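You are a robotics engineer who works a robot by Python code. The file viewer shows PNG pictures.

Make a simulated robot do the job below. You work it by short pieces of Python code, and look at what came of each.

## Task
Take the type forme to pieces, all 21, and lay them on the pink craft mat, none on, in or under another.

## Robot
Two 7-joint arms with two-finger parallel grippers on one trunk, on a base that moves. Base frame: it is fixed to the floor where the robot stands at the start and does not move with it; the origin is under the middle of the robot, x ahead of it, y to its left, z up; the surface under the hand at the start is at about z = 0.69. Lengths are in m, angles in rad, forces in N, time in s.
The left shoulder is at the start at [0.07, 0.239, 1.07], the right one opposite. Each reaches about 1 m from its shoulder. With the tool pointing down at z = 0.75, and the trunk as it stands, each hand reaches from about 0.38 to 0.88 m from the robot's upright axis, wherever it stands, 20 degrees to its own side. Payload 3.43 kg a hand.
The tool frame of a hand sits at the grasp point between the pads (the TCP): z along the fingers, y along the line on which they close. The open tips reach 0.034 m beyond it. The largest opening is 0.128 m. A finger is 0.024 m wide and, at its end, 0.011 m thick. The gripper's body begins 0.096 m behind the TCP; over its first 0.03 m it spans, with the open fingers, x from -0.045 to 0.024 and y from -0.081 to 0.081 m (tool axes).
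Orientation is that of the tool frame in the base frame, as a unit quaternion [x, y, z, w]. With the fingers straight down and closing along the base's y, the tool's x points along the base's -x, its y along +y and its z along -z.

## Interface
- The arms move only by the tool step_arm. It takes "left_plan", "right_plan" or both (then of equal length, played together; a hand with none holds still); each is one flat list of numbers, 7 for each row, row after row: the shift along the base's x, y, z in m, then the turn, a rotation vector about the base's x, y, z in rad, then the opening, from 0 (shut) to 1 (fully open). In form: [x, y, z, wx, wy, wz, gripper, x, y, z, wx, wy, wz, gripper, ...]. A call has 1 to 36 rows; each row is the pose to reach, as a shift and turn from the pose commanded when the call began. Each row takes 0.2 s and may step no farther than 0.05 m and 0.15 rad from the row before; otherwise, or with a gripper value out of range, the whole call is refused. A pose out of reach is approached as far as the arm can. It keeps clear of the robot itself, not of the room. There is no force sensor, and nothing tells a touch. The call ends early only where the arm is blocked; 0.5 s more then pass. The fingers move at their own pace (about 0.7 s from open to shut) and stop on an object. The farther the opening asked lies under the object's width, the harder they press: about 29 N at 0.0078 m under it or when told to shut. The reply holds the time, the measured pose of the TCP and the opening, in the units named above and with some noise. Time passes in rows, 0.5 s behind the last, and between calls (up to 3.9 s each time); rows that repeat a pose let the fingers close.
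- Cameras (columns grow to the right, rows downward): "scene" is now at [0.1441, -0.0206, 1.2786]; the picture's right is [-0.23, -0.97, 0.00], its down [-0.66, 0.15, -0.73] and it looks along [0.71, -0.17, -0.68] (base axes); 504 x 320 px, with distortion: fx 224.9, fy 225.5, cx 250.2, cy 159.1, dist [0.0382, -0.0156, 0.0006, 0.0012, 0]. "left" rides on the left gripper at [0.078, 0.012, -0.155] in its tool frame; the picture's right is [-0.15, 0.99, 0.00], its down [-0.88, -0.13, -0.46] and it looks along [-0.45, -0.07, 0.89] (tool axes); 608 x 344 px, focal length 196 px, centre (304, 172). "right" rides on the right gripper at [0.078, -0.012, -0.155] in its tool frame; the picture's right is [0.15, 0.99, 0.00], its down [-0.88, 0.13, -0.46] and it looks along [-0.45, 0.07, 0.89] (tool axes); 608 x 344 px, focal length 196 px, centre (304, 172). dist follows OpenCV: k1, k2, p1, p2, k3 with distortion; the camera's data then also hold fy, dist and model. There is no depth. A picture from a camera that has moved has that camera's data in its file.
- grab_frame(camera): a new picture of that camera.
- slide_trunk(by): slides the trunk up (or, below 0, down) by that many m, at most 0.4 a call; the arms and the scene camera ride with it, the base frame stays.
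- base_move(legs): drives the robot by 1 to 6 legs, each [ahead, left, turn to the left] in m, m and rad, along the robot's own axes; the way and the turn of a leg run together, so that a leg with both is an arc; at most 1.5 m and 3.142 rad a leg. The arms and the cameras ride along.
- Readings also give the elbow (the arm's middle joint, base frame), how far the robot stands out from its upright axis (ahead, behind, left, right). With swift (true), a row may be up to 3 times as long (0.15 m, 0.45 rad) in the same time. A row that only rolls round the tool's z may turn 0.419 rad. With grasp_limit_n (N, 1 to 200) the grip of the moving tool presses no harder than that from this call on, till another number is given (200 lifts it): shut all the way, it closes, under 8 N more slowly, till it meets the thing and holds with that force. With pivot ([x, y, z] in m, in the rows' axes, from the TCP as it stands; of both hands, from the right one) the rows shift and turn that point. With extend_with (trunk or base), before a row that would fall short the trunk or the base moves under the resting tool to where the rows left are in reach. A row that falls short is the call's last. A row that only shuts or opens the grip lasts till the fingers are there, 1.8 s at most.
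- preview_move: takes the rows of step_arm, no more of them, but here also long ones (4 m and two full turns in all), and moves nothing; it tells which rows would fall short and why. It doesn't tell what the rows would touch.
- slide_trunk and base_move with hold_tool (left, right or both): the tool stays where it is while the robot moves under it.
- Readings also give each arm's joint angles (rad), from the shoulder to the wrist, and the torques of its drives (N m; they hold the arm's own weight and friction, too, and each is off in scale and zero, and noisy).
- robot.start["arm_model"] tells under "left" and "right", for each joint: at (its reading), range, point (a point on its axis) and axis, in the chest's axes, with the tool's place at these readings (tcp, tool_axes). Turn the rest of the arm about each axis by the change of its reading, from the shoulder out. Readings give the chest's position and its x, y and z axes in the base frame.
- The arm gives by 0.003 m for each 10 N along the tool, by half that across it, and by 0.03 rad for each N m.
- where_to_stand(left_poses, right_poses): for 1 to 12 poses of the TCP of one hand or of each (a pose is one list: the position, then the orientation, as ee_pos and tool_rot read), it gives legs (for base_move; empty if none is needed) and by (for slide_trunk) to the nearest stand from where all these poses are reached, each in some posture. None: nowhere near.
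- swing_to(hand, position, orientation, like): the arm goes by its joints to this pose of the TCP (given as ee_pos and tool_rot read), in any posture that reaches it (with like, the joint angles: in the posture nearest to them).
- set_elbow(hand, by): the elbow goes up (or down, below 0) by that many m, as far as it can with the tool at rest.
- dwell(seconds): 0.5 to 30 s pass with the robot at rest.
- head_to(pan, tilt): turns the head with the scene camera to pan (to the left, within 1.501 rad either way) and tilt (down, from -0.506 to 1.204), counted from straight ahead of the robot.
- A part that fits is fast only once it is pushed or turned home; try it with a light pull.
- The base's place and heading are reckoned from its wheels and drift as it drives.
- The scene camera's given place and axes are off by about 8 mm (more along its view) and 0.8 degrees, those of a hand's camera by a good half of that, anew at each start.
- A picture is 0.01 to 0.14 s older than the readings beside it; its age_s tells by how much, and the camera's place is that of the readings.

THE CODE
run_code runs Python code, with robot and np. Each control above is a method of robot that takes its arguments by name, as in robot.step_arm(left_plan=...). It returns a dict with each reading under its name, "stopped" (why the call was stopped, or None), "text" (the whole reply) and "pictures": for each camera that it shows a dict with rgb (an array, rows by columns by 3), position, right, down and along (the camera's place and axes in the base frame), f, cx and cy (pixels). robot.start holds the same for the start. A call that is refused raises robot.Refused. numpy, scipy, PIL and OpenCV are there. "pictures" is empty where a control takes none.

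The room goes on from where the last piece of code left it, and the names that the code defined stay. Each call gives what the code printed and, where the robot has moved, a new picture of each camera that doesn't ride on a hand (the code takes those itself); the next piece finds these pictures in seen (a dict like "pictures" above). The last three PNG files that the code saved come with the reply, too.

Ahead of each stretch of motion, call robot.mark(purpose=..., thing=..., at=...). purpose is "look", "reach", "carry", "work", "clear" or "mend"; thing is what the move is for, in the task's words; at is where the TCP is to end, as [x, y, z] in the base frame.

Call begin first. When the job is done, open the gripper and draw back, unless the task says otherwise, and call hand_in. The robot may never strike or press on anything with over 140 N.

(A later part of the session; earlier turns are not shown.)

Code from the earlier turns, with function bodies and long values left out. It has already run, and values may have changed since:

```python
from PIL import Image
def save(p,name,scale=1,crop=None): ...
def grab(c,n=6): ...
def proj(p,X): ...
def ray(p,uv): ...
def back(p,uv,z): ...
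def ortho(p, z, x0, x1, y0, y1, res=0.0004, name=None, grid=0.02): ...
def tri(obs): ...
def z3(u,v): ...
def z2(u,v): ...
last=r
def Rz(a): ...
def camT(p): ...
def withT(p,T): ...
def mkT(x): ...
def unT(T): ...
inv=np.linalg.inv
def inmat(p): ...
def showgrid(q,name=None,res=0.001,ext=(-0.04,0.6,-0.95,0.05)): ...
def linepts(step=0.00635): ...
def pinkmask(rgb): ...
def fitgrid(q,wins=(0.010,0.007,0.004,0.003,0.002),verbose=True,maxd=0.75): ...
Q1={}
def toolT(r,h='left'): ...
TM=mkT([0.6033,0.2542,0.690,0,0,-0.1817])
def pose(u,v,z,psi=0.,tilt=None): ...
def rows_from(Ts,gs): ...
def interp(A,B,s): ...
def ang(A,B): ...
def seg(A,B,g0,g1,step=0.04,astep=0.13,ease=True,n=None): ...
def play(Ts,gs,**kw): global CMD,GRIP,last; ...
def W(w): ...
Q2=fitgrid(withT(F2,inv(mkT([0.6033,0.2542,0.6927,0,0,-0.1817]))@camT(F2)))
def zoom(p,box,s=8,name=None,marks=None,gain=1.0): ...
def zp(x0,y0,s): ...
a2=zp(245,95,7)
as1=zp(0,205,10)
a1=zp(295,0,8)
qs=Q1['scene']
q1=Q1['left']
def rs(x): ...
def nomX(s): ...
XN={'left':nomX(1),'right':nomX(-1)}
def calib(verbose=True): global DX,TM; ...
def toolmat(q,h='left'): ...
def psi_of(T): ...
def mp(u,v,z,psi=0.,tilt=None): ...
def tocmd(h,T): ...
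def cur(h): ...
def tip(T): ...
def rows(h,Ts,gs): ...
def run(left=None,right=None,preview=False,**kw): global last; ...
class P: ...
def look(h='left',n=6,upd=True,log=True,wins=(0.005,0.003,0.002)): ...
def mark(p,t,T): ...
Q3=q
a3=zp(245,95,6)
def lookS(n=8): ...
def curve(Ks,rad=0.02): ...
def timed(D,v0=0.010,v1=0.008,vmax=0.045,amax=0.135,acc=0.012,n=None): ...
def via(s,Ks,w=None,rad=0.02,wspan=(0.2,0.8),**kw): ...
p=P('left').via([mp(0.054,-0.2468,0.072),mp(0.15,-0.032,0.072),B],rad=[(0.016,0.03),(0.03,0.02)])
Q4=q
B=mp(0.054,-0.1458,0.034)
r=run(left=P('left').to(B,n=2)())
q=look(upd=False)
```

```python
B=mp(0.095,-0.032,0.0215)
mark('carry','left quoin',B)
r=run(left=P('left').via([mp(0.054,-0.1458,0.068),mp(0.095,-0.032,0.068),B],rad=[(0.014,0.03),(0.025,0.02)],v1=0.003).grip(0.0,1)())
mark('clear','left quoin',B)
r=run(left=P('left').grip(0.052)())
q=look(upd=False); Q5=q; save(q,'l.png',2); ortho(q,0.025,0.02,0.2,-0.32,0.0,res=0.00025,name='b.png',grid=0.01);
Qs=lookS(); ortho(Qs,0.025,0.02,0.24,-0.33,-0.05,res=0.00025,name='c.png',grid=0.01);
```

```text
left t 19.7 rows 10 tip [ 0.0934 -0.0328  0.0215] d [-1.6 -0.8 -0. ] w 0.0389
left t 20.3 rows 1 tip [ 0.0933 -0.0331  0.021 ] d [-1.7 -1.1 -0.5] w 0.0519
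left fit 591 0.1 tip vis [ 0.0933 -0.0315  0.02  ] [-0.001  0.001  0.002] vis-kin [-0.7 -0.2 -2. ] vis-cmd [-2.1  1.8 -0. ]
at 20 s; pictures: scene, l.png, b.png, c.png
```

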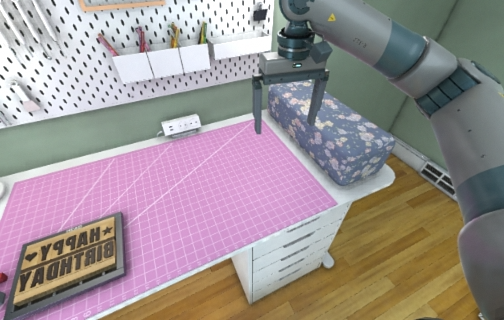

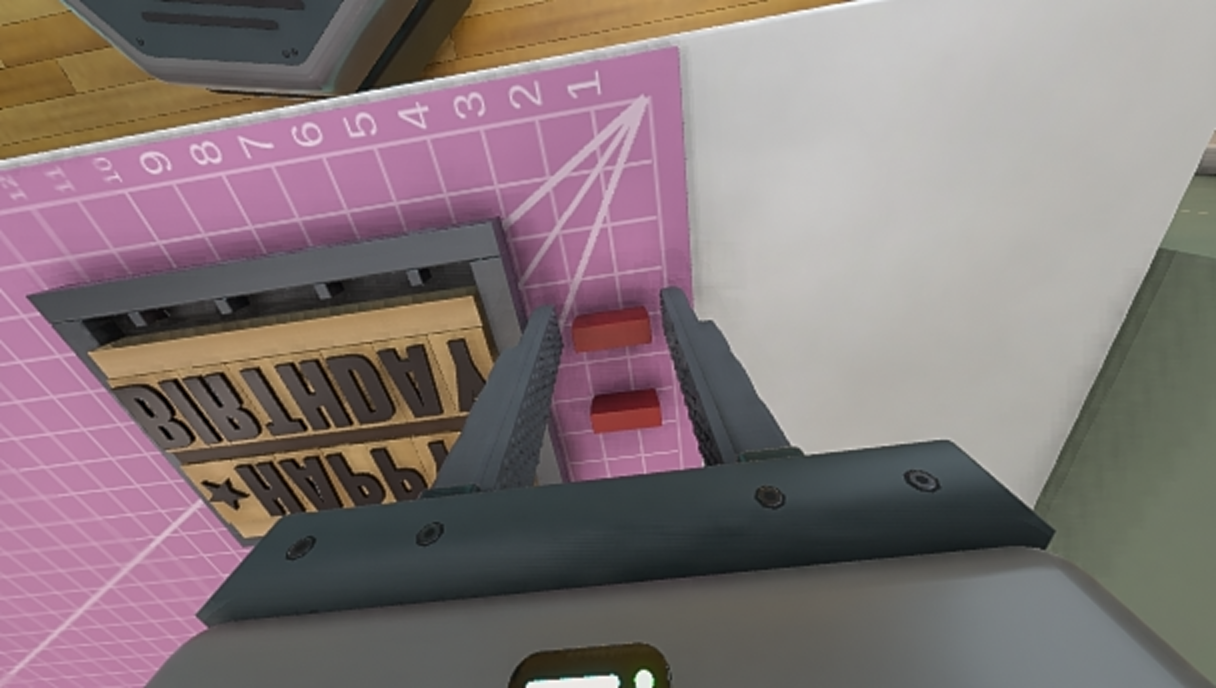

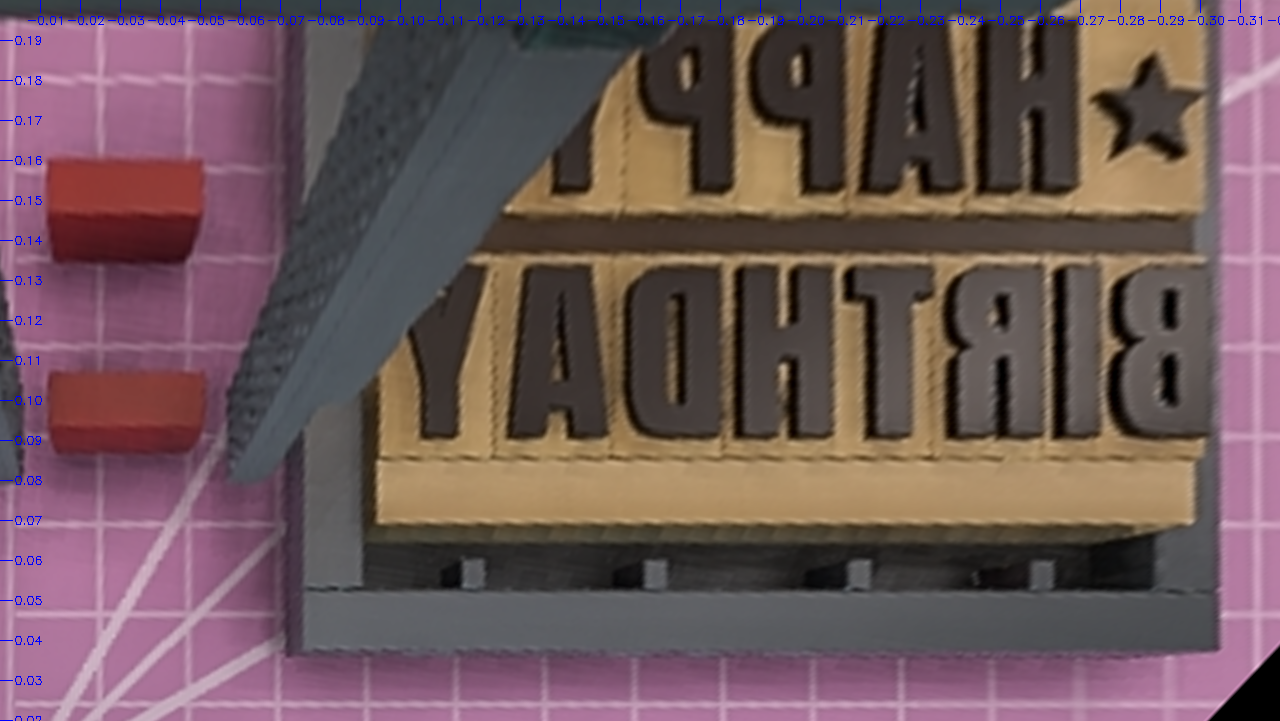

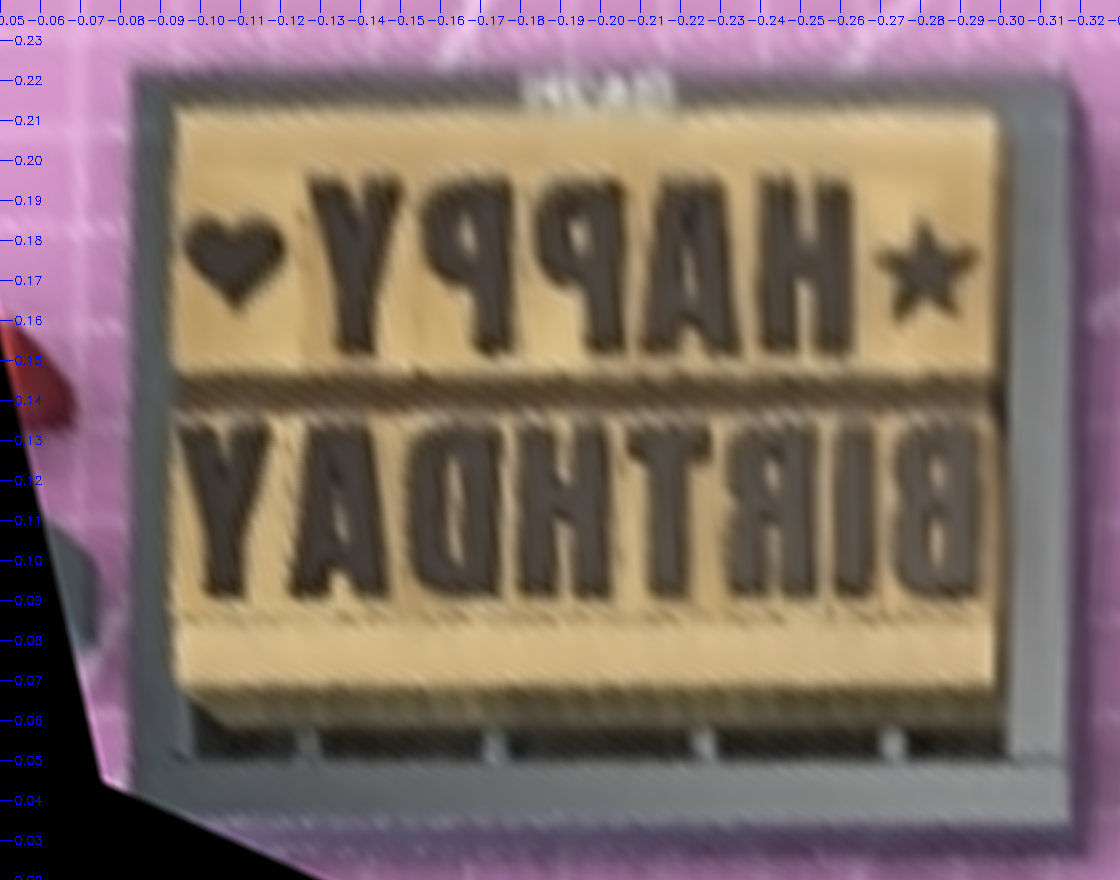

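```python
zoom(Q5,(5,100,275,280),5,'a.png',gain=1.3)
zoom(Q4,(150,120,380,255),6,'b.png',gain=1.3);
```

```text
at 20 s; pictures: a.png, b.png
```

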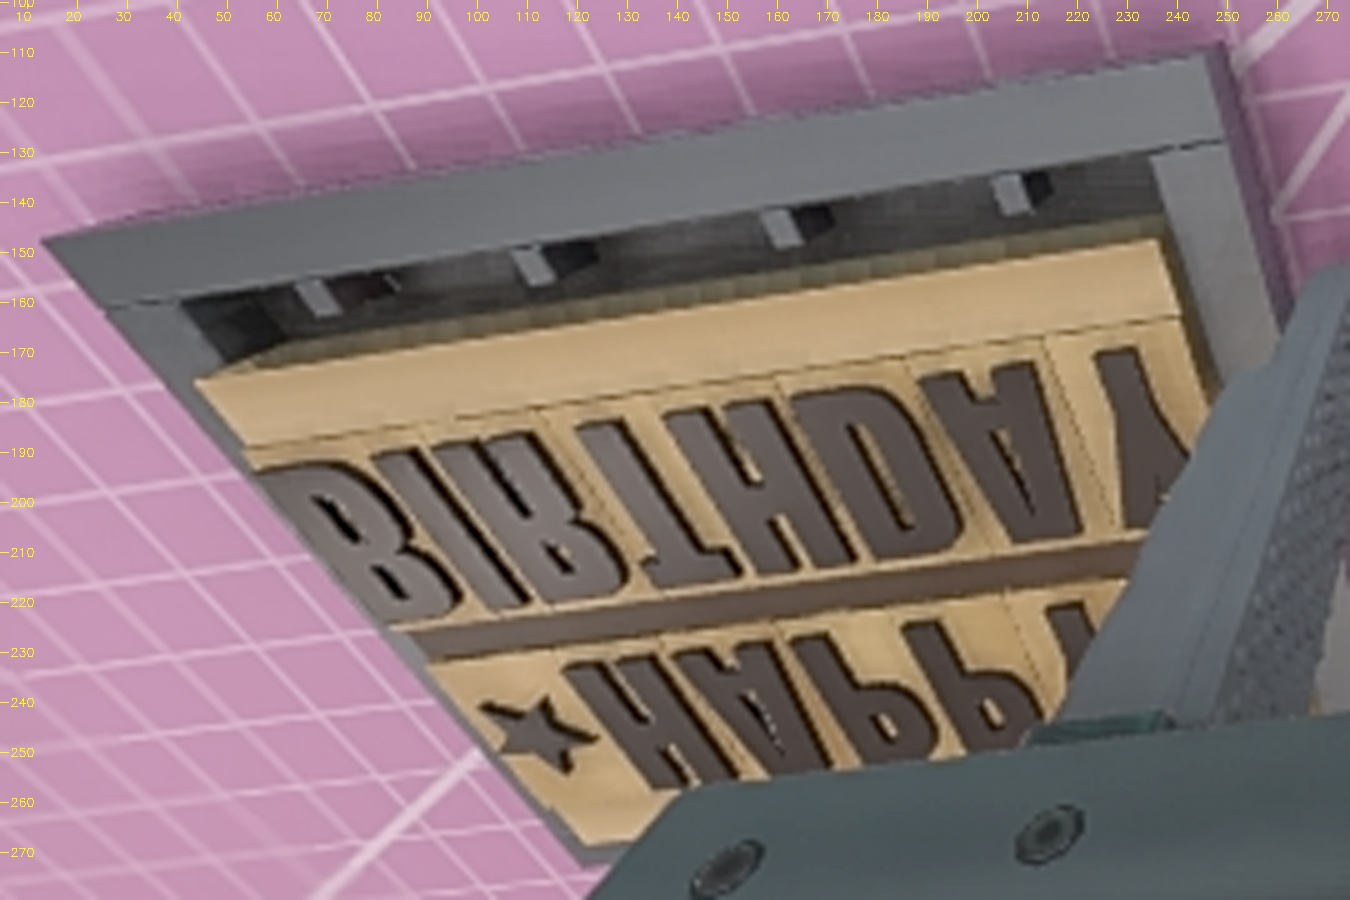

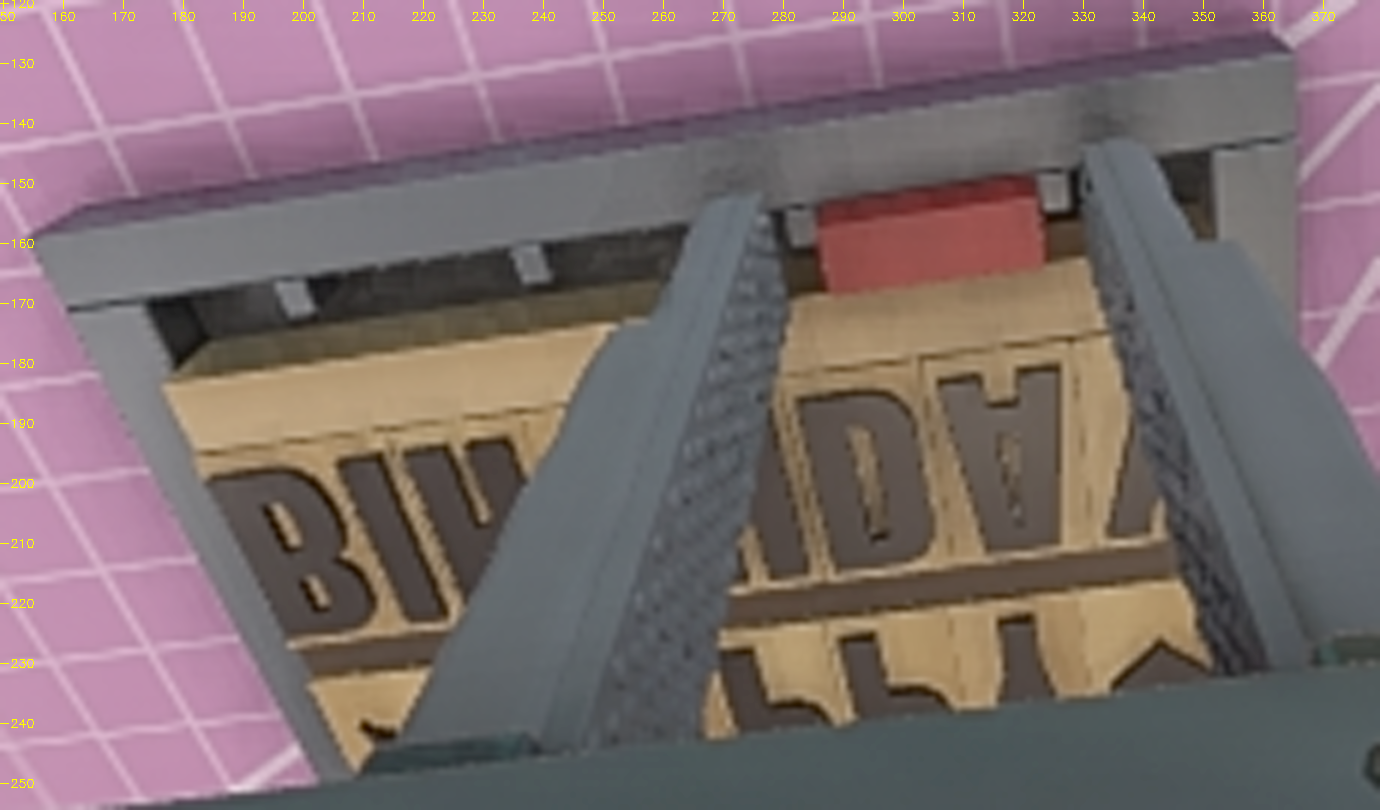

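```python
a5=zp(5,100,5); a4=zp(150,120,6)
pts={
'furn near-left':[(Q5,a5(1157,238)),(Q2,a2(1324,294)),(qs,as1(110,990))],
'furn near-right':[(Q5,a5(192,381)),(Q4,a4(163,383)),(q1,a1(170,165)),(qs,as1(1141,578))],
'furn far-left':[(Q5,a5(1179,315)),(Q2,a2(1311,385))],
'chase in near-left':[(Q5,a5(1150,156)),(Q4,a4(1211,151)),(Q2,a2(1315,200))],
'chase in near-right':[(Q5,a5(179,300)),(Q4,a4(144,303)),(Q2,a2(137,368)),(q1,a1(143,96))],
'chase out near-right':[(Q5,a5(40,240)),(Q4,a4(32,235)),(Q2,a2(30,296))],
'rib3':[(Q5,a5(778,250)),(Q3,a3(780,357)),(Q2,a2(848,308))],
'rib2':[(Q5,a5(530,288)),(Q4,a4(526,286)),(Q3,a3(476,401)),(Q2,a2(556,352))],
'star near-right':[(Q5,a5(425,665)),(Q4,a4(306,681)),(Q2,a2(243,800)),(q1,a1(278,568))],
'head far-right':[(Q5,a5(588,848)),(q1,a1(360,858)),(qs,as1(1131,104))],
'furn bottom near-right':[(Q5,a5(288,341)),(Q4,a4(205,339))],
'Y-A joint':[(Q5,a5(1042,337)),(Q4,a4(1070,340)),(Q3,a3(1095,457))],
'A-D joint':[(Q5,a5(906,358)),(Q4,a4(919,357)),(Q3,a3(916,478))],
}
for k,o in pts.items():
    X,e=tri(o); print(k,X.round(4),np.abs(e).max())
ortho(Q5,0.0255,0.06,0.22,-0.31,-0.08,res=0.00016,name='a.png',grid=0.01);ortho(Q1['left'],0.0255,0.06,0.22,-0.31,-0.08,res=0.00016,name='b.png',grid=0.01);
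```

```text
furn near-left [ 0.069  -0.0939  0.025 ] 0.3
furn near-right [ 0.0688 -0.2984  0.0246] 0.4
furn far-left [ 0.0852 -0.0944  0.0254] 0.2
chase in near-left [ 0.055  -0.0932  0.0173] 0.3
chase in near-right [ 0.0545 -0.2995  0.0174] 0.5
chase out near-right [ 0.0382 -0.3145  0.0182] 0.8
rib3 [ 0.0623 -0.1727  0.0174] 0.2
rib2 [ 0.0621 -0.225   0.0186] 0.5
star near-right [ 0.1458 -0.2988  0.0261] 0.4
head far-right [ 0.2129 -0.2987  0.0253] 0.4
furn bottom near-right [ 0.0691 -0.3003  0.0056] 0.1
Y-A joint [ 0.0854 -0.1226  0.0261] 0.2
A-D joint [ 0.0857 -0.1518  0.0248] 0.4
at 20 s; pictures: a.png, b.png
```

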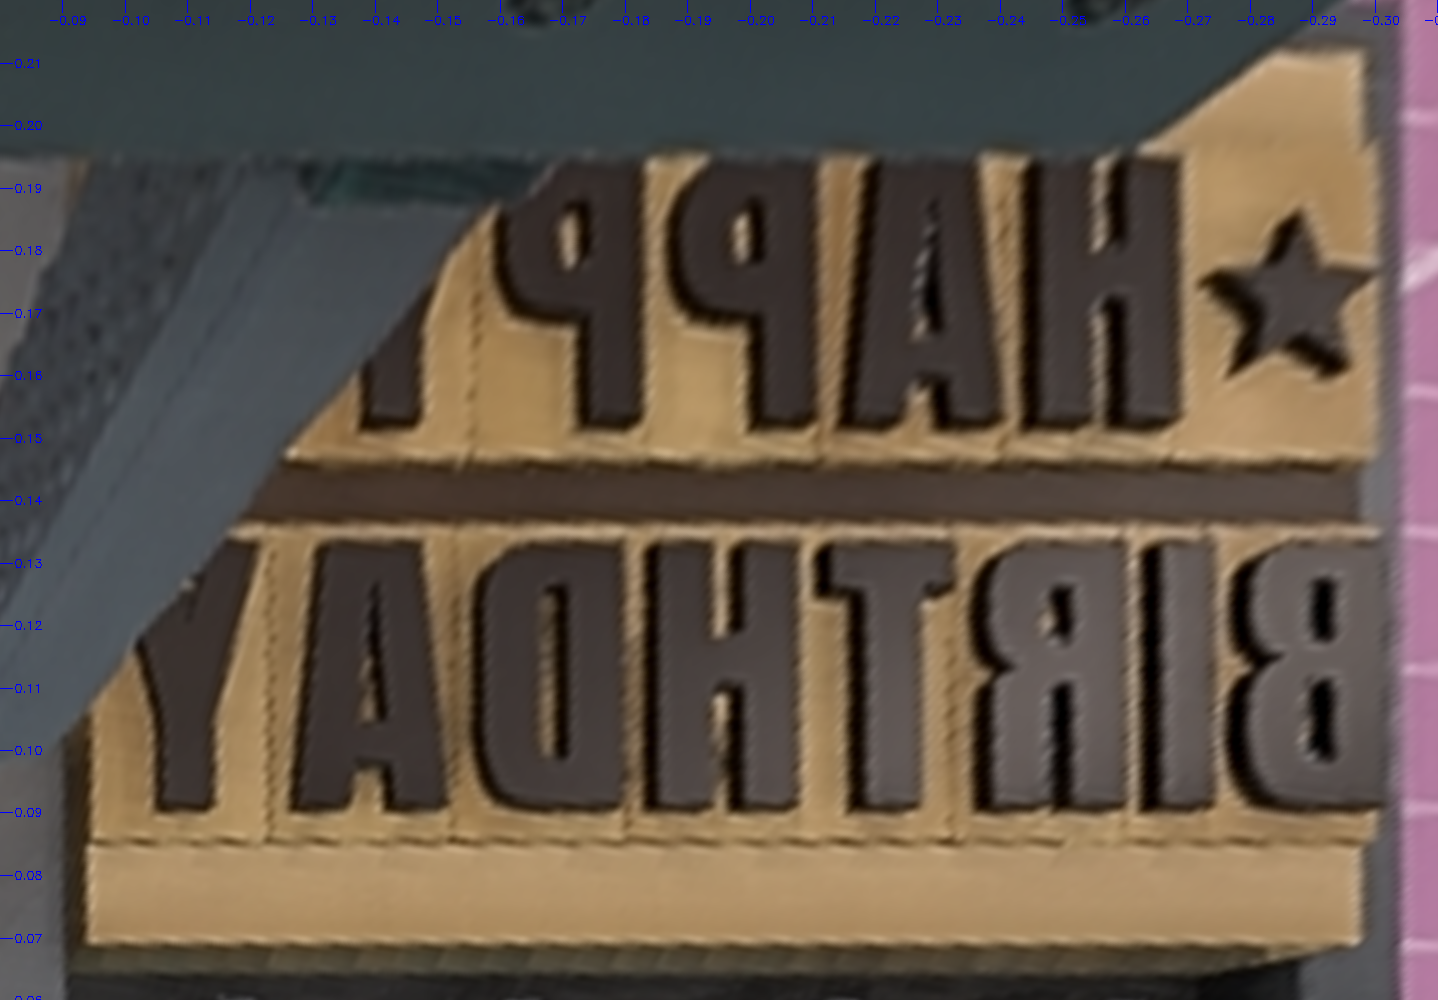

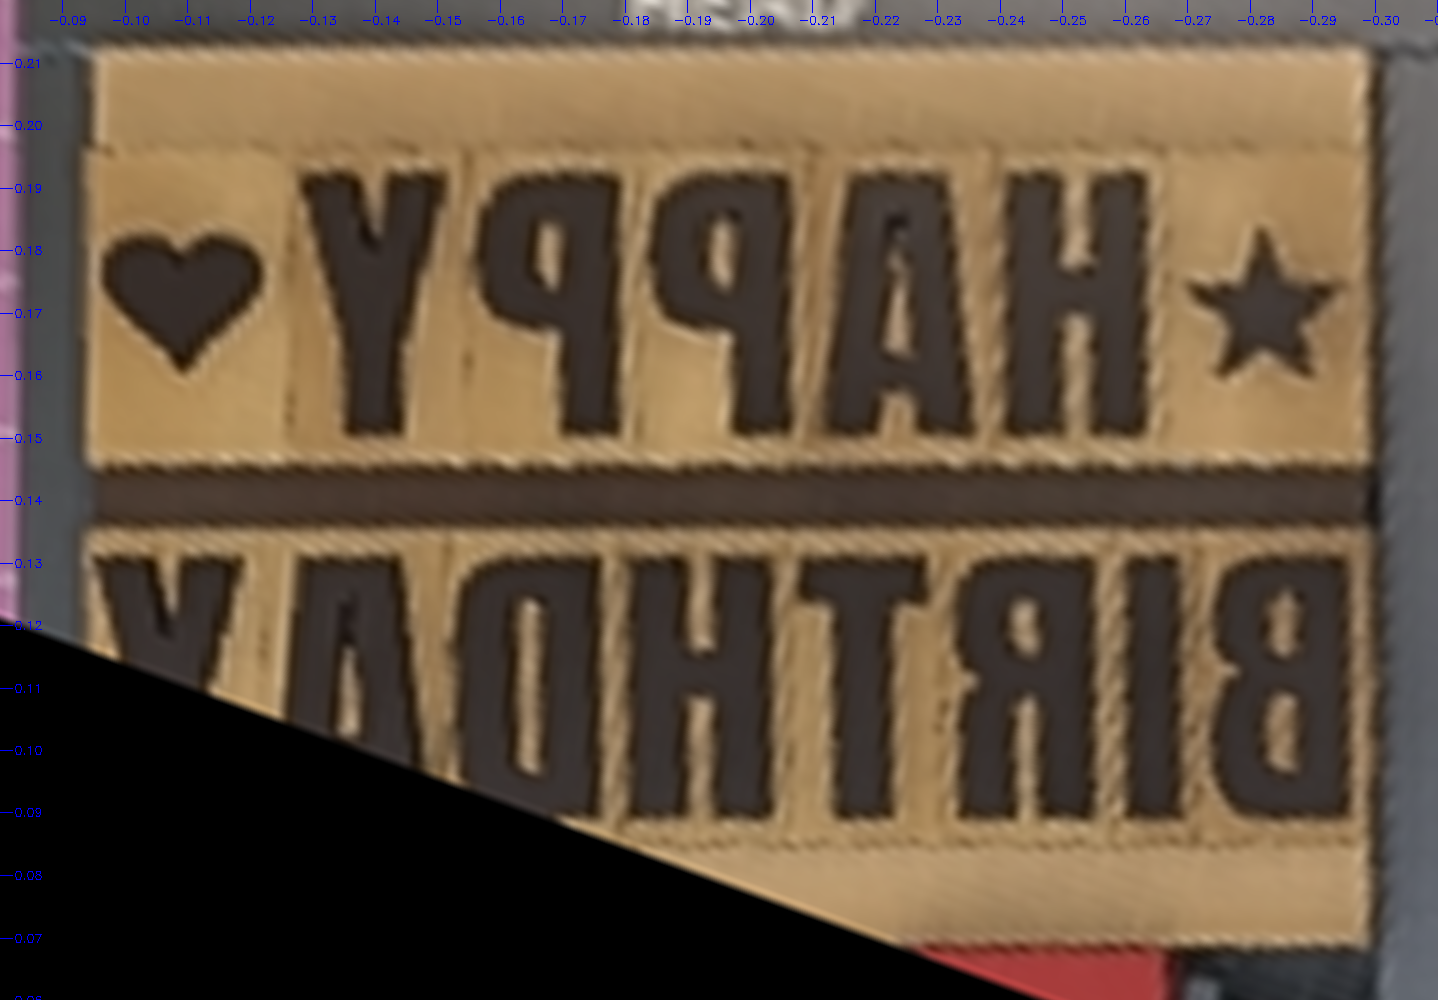

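```python
TILT=np.radians(12); WB=0.055
SG={'left':1,'right':-1}
def ep(h,u,v,z,w=WB):
    "pose with the outer finger's inner tip edge at u,v,z"
    T=mp(u,v,z,tilt=[-SG[h]*TILT,0,0]); T[:3,3]-=SG[h]*T[:3,1]*w/2; return T
def edge(h,T,w=WB): return tip(T)+SG[h]*T[:3,1]*w/2
q=look('right',log=False)
VL,VR=-0.0940,-0.2985
BL=ep('left',0.070,VL+0.005,0.048); BR=ep('right',0.070,VR-0.005,0.048)
pr=P('right').via([mp(0.075,-0.40,0.10,tilt=[TILT*0.8,0,0]),BR],w=WB,rad=0.06,v0=0.015)
n=len(pr.T)
pl=P('left').via([mp(0.094,-0.032,0.062),BL],w=WB,rad=[(0.02,0.04)],n=n)
print(n,np.array([tip(T) for T in pl.T]).round(3))
run(left=pl(),right=pr(),preview=True)
```

```text
right fit 2051 0.12 tip vis [ 0.1079 -0.7813  0.2595] [-0.002  0.002 -0.201] vis-kin [ 0.2 -2.6 -0.5] vis-cmd [ 0.2 -2.2 -0.3]
16 [[ 0.095 -0.032  0.026]
 [ 0.095 -0.032  0.03 ]
 [ 0.095 -0.032  0.036]
 [ 0.094 -0.032  0.043]
 [ 0.094 -0.034  0.05 ]
 [ 0.091 -0.041  0.056]
 [ 0.089 -0.051  0.058]
 [ 0.086 -0.062  0.058]
 [ 0.083 -0.072  0.058]
 [ 0.08  -0.081  0.057]
 [ 0.078 -0.089  0.056]
 [ 0.076 -0.096  0.056]
 [ 0.074 -0.103  0.055]
 [ 0.072 -0.108  0.054]
 [ 0.071 -0.112  0.054]
 [ 0.07  -0.116  0.054]]
every row is in reach
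at 20 s; pictures: scene
```

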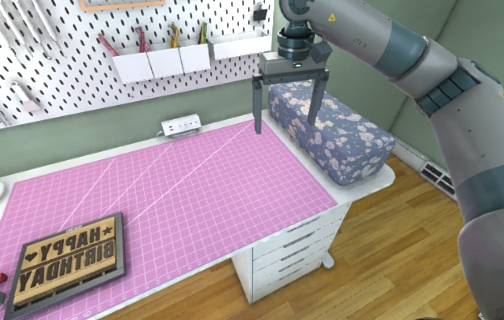

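```python
mark('reach','foot furniture strip',BL)
r=run(left=pl(),right=pr()); print(r['text'])
qL=look('left'); qR=look('right')
save(qL,'l.png',2); save(qR,'r.png',2)
```

```text
left t 24.8 rows 16 tip [ 0.0689 -0.1122  0.0549] d [-1.1  3.7  1.1] w 0.0544
right t 24.8 rows 16 tip [ 0.069  -0.2763  0.0544] d [-1.   0.3  0.7] w 0.055
t: 24.8
left_ee_pos: [0.6519, 0.14, 0.7758]
left_tool_rot: [0.091, 0.991, -0.102, -0.007]
left_width: 0.0544
left_joint angles: [1.222, 1.573, -1.445, 2.241, -1.58, 1.237, -2.292]
left_joint torques: [12.27, 8.46, 7.76, -2.19, 0.28, 0.08, -0.04]
left_elbow: [0.4698, 0.4601, 1.07]
right_ee_pos: [0.6192, -0.035, 0.7753]
right_tool_rot: [0.092, 0.99, 0.104, 0.01]
right_width: 0.055
right_joint angles: [1.361, -0.211, -1.55, 1.581, -1.784, 1.426, -1.56]
right_joint torques: [26.77, -1.59, 10.77, 3.5, -0.17, 0.13, 0.41]
right_elbow: [0.5184, -0.4086, 0.991]
left joints allow a turn about the tool's z of: [0.698, -5.236]
right joints allow a turn about the tool's z of: [4.712, -1.396]
trunk travel left (down, up): [-0.554, 0.386]
robot x, y, heading: [0.1212, -0.1205, -0.386]
stands out: [0.548, 0.299, 0.744, 0.308]
chest position: [0.1263, -0.1203, 1.0779]
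chest axes: [[0.9264, -0.3766, -0.0031], [0.3766, 0.9264, -0.0027], [0.0039, 0.0014, 1.0]]
head pan, tilt: [-0.229, 0.744]
left fit 800 0.11 tip vis [ 0.0689 -0.113   0.0521] [-0.206 -0.003  0.004] vis-kin [-1.6  0.5 -3.2] vis-cmd [-1.6  4.2 -0.2]
right fit 705 0.13 tip vis [ 0.0685 -0.2766  0.0534] [ 0.206 -0.    -0.001] vis-kin [ 0.1 -0.8 -1. ] vis-cmd [-1.3 -2.2 -0.6]
at 25 s; pictures: scene, l.png, r.png
```

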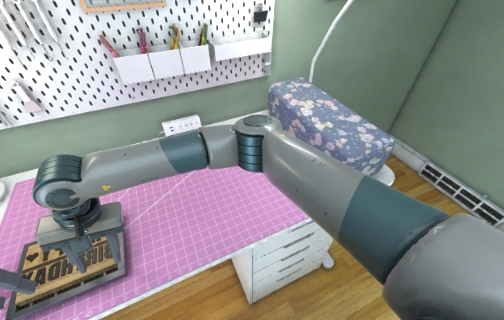

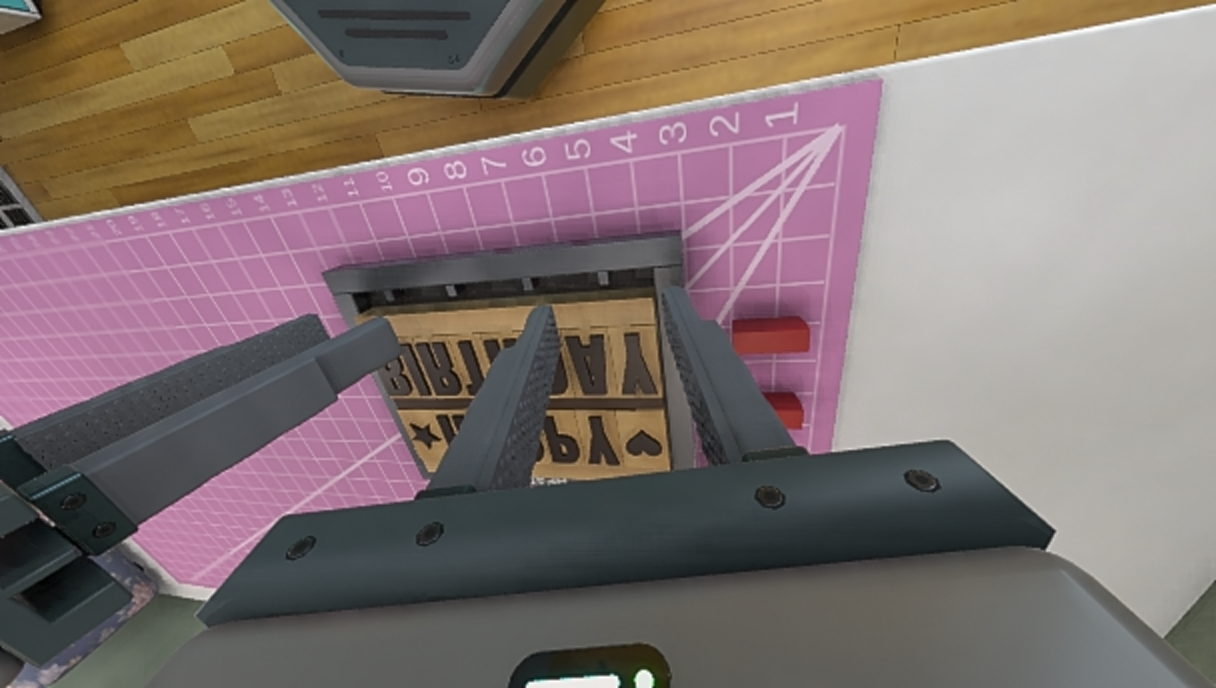

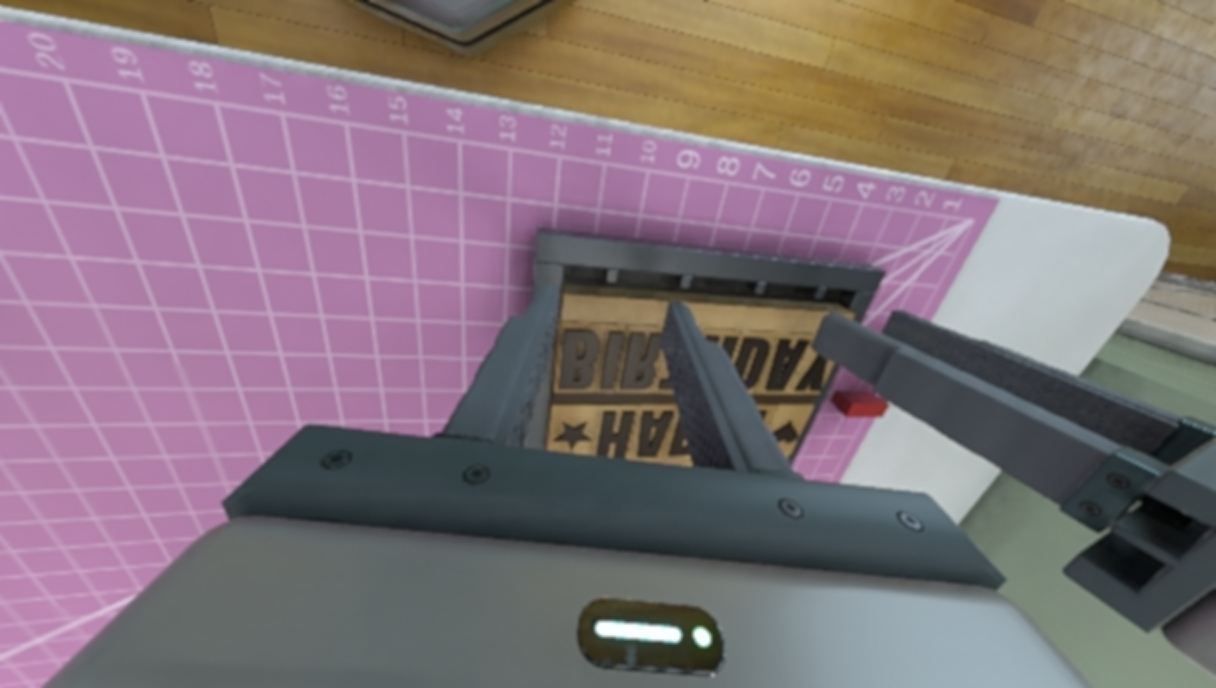

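```python
def tipc(T,w): return [(T@np.array([x,s*w/2,0.034,1]))[:3] for x in (-.012,.012) for s in (-1,1)]
ML=tipc(qL['tool'],0.0544); MR=tipc(qR['tool'],0.055)
a=zoom(qL,(135,140,215,200),9,marks=proj(qL,np.array(MR)),gain=1.3); b=zoom(qL,(265,130,345,190),9,marks=proj(qL,np.array(ML)),gain=1.3)
c=zoom(qR,(265,130,345,190),9,marks=proj(qR,np.array(MR)),gain=1.3); d=zoom(qR,(395,140,475,200),9,marks=proj(qR,np.array(ML)),gain=1.3)
Image.fromarray(np.vstack([np.hstack([a,b]),np.hstack([c,d])])).save('a.png')
print(np.round(ML,4),np.round(MR,4))
```

```text
[[ 0.081  -0.1395  0.0577]
 [ 0.0808 -0.0863  0.0466]
 [ 0.057  -0.1396  0.0576]
 [ 0.0568 -0.0864  0.0465]] [[ 0.0805 -0.3035  0.0478]
 [ 0.0806 -0.2497  0.0591]
 [ 0.0565 -0.3035  0.0478]
 [ 0.0566 -0.2496  0.0591]]
at 25 s; pictures: a.png
```

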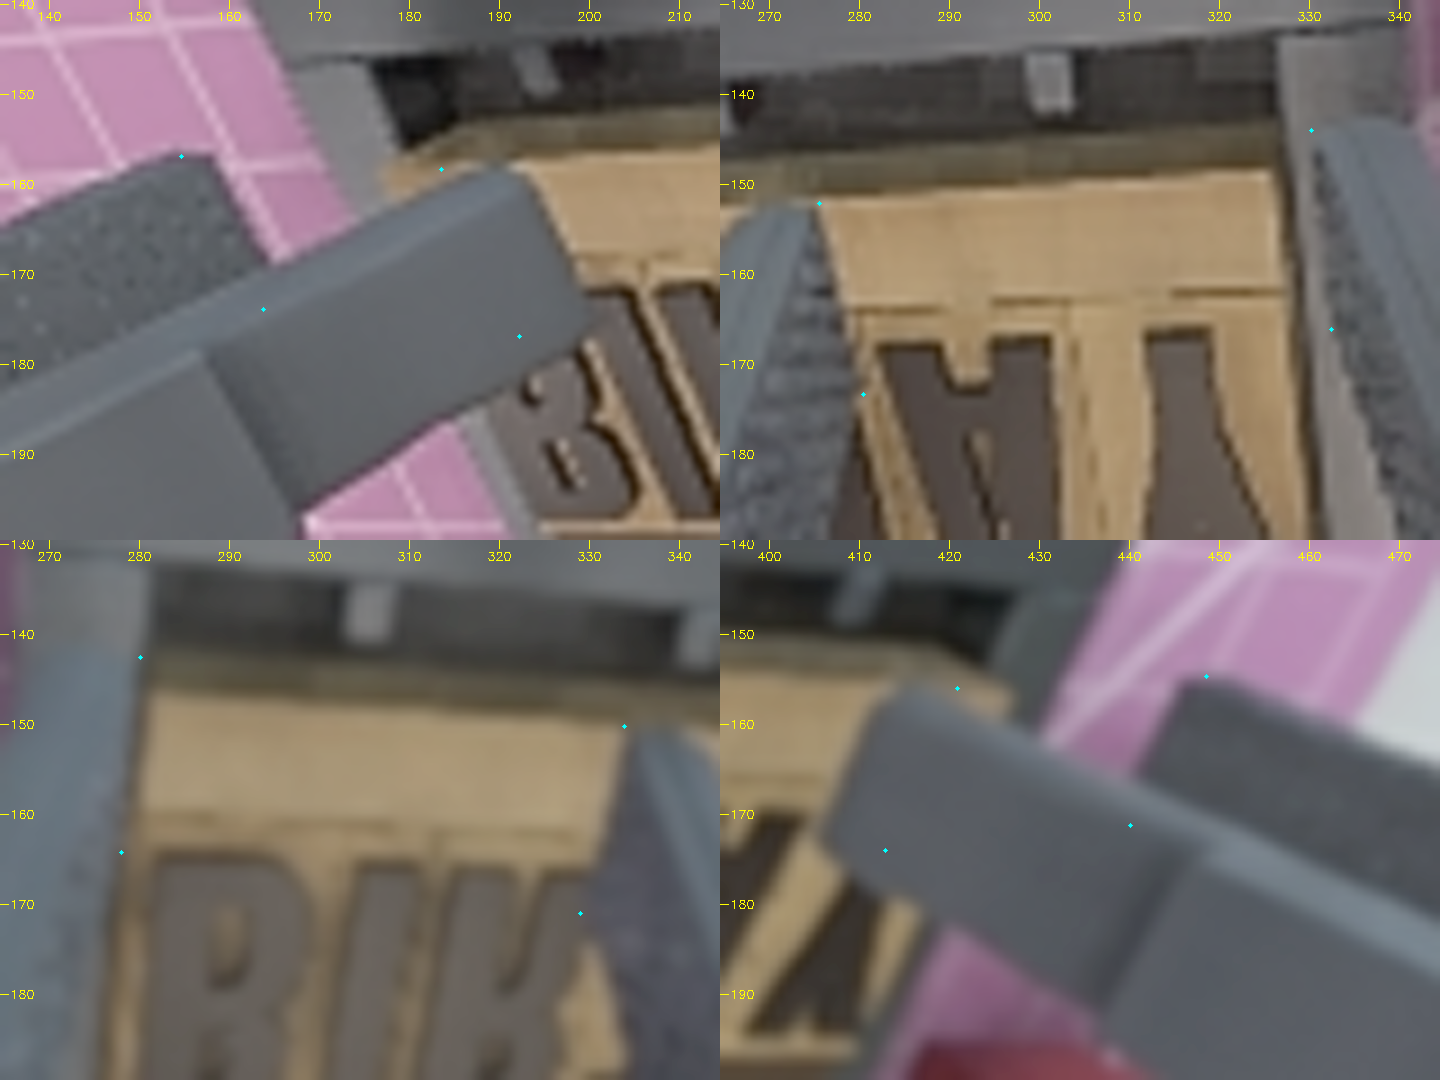

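```python
pa=zp(135,140,9); pb=lambda a,b: zp(265,130,9)(a-720,b); pc=lambda a,b: zp(265,130,9)(a,b-540); pd=lambda a,b: zp(395,140,9)(a-720,b-540)
XR_,e=tri([(qL,pa(213,153)),(qR,pc(140,655))]); print('right outer near corner',XR_.round(4),e,(inv(qR['tool'])@np.r_[XR_,1]).round(4))
XL_,e=tri([(qR,pd(1184,677)),(qL,pb(1312,130))]); print('left outer near corner',XL_.round(4),e,(inv(qL['tool'])@np.r_[XL_,1]).round(4))
```

```text
right outer near corner [ 0.0577 -0.303   0.0438] [array([-0. , -0.1]), array([-0. ,  0.1])] [ 0.0108 -0.0279  0.038   1.    ]
left outer near corner [ 0.058  -0.0867  0.0435] [array([ 0. , -0.2]), array([0. , 0.2])] [0.0108 0.0275 0.037  1.    ]
at 25 s; pictures: none, as the robot has not moved
```

```python
for h,dz in (('left',0.0056),('right',0.0062)):
    DX[h]=inv(XN[h])@mkT([0.0012,0,-dz,0,0,0])@XN[h]@DX[h]
TM=TM@mkT([-0.001,0,0.0055,0,0,0])
qL=look('left',log=False); qR=look('right',log=False)
def both(KL,KR,**kw):
    a=P('left').via(KL,**kw); b=P('right').via(KR,**kw); n=max(len(a.T),len(b.T))
    kw['n']=n
    return dict(left=P('left').via(KL,**kw)(),right=P('right').via(KR,**kw)())
def pair(u,z,gap,dv=0.,vl=None,vr=None): return ep('left',u,(VL if vl is None else vl)+gap+dv,z),ep('right',u,(VR if vr is None else vr)-gap+dv,z)
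def both2(keys,**kw): return both([k[0] for k in keys],[k[1] for k in keys],**kw)
def look2(upd=True):
    global qL,qR
    qL=look('left',upd=upd,log=False); qR=look('right',upd=upd,log=False)
    print('edges',edge('left',qL['tool'],last['left_width']).round(4),edge('right',qR['tool'],last['right_width']).round(4),'w',last['left_width'],last['right_width'])
    print('torq',last['left_joint torques'],last['right_joint torques'])
def show2(name='a.png',box=(225,110,405,230),box2=(205,110,385,230),s=4):
    Image.fromarray(np.hstack([zoom(qR,box2,s,gain=1.3),zoom(qL,box,s,gain=1.3)])).save(name)
K=pair(0.070,0.0203,0.003)
mark('reach','foot furniture strip',K[0])
r=run(**both2([K],v1=0.003))
look2(upd=False); show2()
```

```text
left fit 795 0.11 tip vis [ 0.0701 -0.1141  0.0466] [-0.206 -0.003  0.004] vis-kin [-1.4 -0.7 -3.2] vis-cmd [-1.3  3.  -0.2]
right fit 704 0.12 tip vis [ 0.0697 -0.2753  0.0473] [ 0.206 -0.    -0.001] vis-kin [ 0.3  0.5 -1.5] vis-cmd [-1.1 -0.9 -1.2]
left t 25.7 rows 3 tip [ 0.0687 -0.1187  0.0257] d [-1.3 -0.8 -0.3] w 0.0542
right t 25.7 rows 3 tip [ 0.0719 -0.2748  0.0276] d [ 1.9 -0.2  1.6] w 0.055
left fit 719 0.11 tip vis [ 0.069  -0.1191  0.0263] [-0.215  0.002 -0.005] vis-kin [-1.4  0.9 -2.1] vis-cmd [-2.3  1.8  0.1]
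right fit 604 0.12 tip vis [ 0.0703 -0.2742  0.0262] [ 0.206  0.001 -0.001] vis-kin [-0.  -0.7 -2. ] vis-cmd [-0.8 -0.5 -1.1]
edges [ 0.0692 -0.0927  0.0205] [ 0.0703 -0.3011  0.0205] w 0.0542 0.055
torq [11.75, 9.32, 7.5, -1.67, 0.33, 0.04, 0.01] [25.44, -1.12, 9.58, 3.88, -0.27, -0.01, 0.36]
at 26 s; pictures: scene, a.png
```

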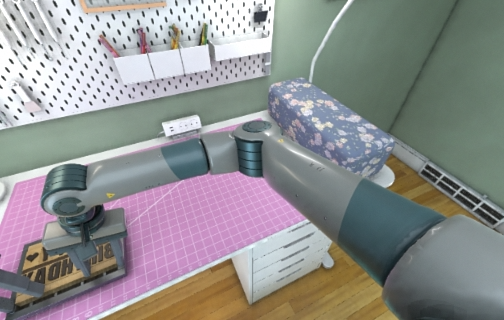

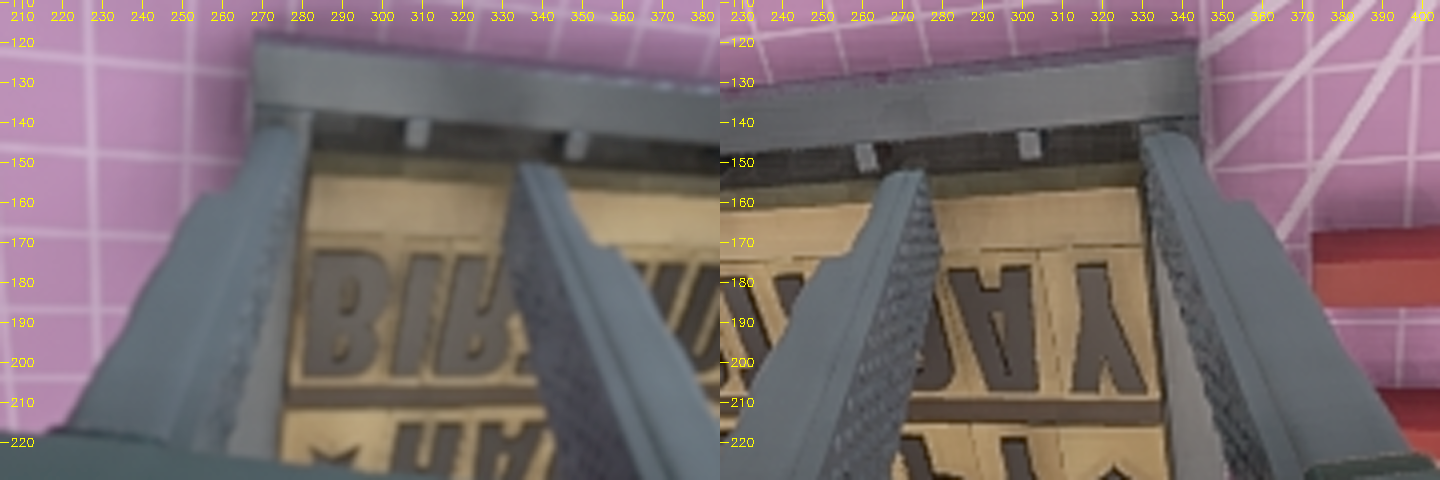

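```python
look2(upd=True)
K=pair(0.070,0.0205,-0.0025)
mark('reach','foot furniture strip',K[0])
r=run(**both2([K],n=2))
look2(upd=False); show2()
```

```text
left fit 719 0.11 tip vis [ 0.069  -0.1191  0.0263] [-0.215  0.002 -0.005] vis-kin [-1.4  0.9 -2.1] vis-cmd [-2.3  1.8  0.1]
right fit 603 0.12 tip vis [ 0.0703 -0.2742  0.0262] [ 0.206  0.001 -0.001] vis-kin [-0.  -0.7 -2. ] vis-cmd [-0.8 -0.5 -1.1]
edges [ 0.0692 -0.0927  0.0205] [ 0.0703 -0.3011  0.0205] w 0.0542 0.055
torq [11.75, 9.32, 7.5, -1.67, 0.33, 0.04, 0.01] [25.44, -1.12, 9.58, 3.88, -0.27, -0.01, 0.36]
left t 26.4 rows 2 tip [ 0.0714 -0.121   0.0266] d [1.4 2.4 0.4] w 0.0547
right t 26.4 rows 2 tip [ 0.0707 -0.2707  0.0281] d [ 0.7 -1.6  1.9] w 0.0555
left fit 694 0.11 tip vis [ 0.0702 -0.1216  0.0254] [-0.205 -0.002  0.005] vis-kin [-1.1  0.2 -1.3] vis-cmd [-2.1  3.6 -0.7]
right fit 607 0.12 tip vis [ 0.0699 -0.2711  0.0258] [ 0.206 -0.    -0.002] vis-kin [-0.2 -0.  -3.3] vis-cmd [-0.8 -2.5 -1.5]
edges [ 0.0701 -0.0948  0.0199] [ 0.0699 -0.2983  0.0201] w 0.0547 0.0555
torq [13.04, 6.98, 8.48, -0.49, 0.76, -0.74, -0.1] [25.37, -3.14, 11.29, 3.08, -0.52, -0.74, 0.4]
at 26 s; pictures: scene, a.png
```

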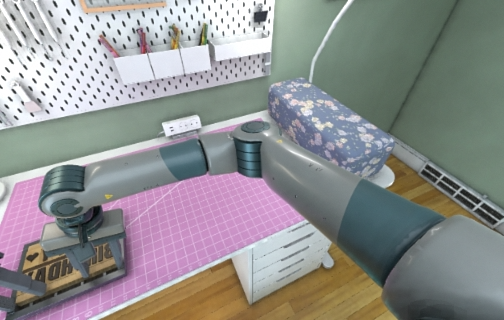

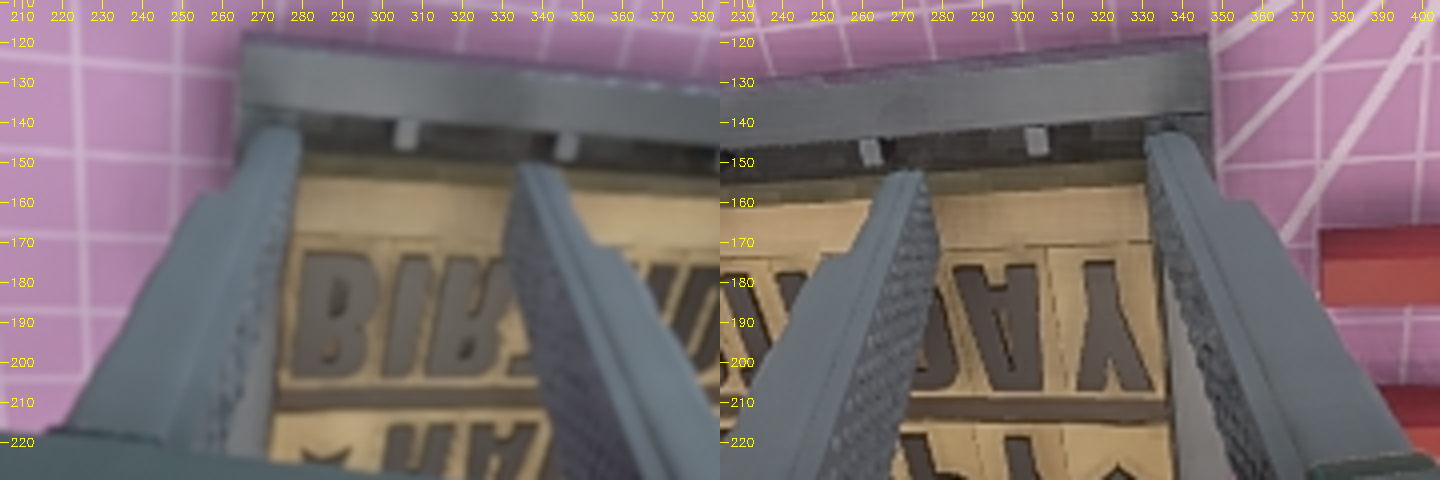

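```python
GAP=-0.0045
K0=pair(0.070,0.0205,GAP); K1=pair(0.068,0.043,GAP)
mark('carry','foot furniture strip',K1[0])
a=P('left').to(K0[0],n=1).via([K1[0]],v0=0.003,n=4); b=P('right').to(K0[1],n=1).via([K1[1]],v0=0.003,n=4)
r=run(left=a(),right=b())
look2(upd=False); show2()
Qs=lookS(); zoom(Qs,(0,205,135,320),8,'c.png');
```

```text
left t 27.9 rows 5 tip [ 0.0691 -0.1236  0.049 ] d [1.1 1.8 0.3] w 0.0553
right t 27.9 rows 5 tip [ 0.0695 -0.2706  0.0489] d [ 1.5 -3.5  0.1] w 0.056
left fit 758 0.11 tip vis [ 0.0692 -0.1229  0.0479] [-0.196 -0.002  0.006] vis-kin [-1.1  1.6 -1.1] vis-cmd [-1.1  4.3 -0.8]
right fit 705 0.13 tip vis [ 0.0687 -0.271   0.047 ] [ 0.201 -0.004 -0.004] vis-kin [-1.5  0.3 -0.7] vis-cmd [-0.  -4.4 -2.7]
edges [ 0.0691 -0.0958  0.0425] [ 0.0687 -0.2985  0.0415] w 0.0553 0.056
torq [13.38, 5.84, 8.2, 0.02, 1.47, -1.31, -0.13] [25.92, -4.96, 12.54, 3.75, -0.16, -1.74, 0.26]
at 28 s; pictures: scene, a.png, c.png
```

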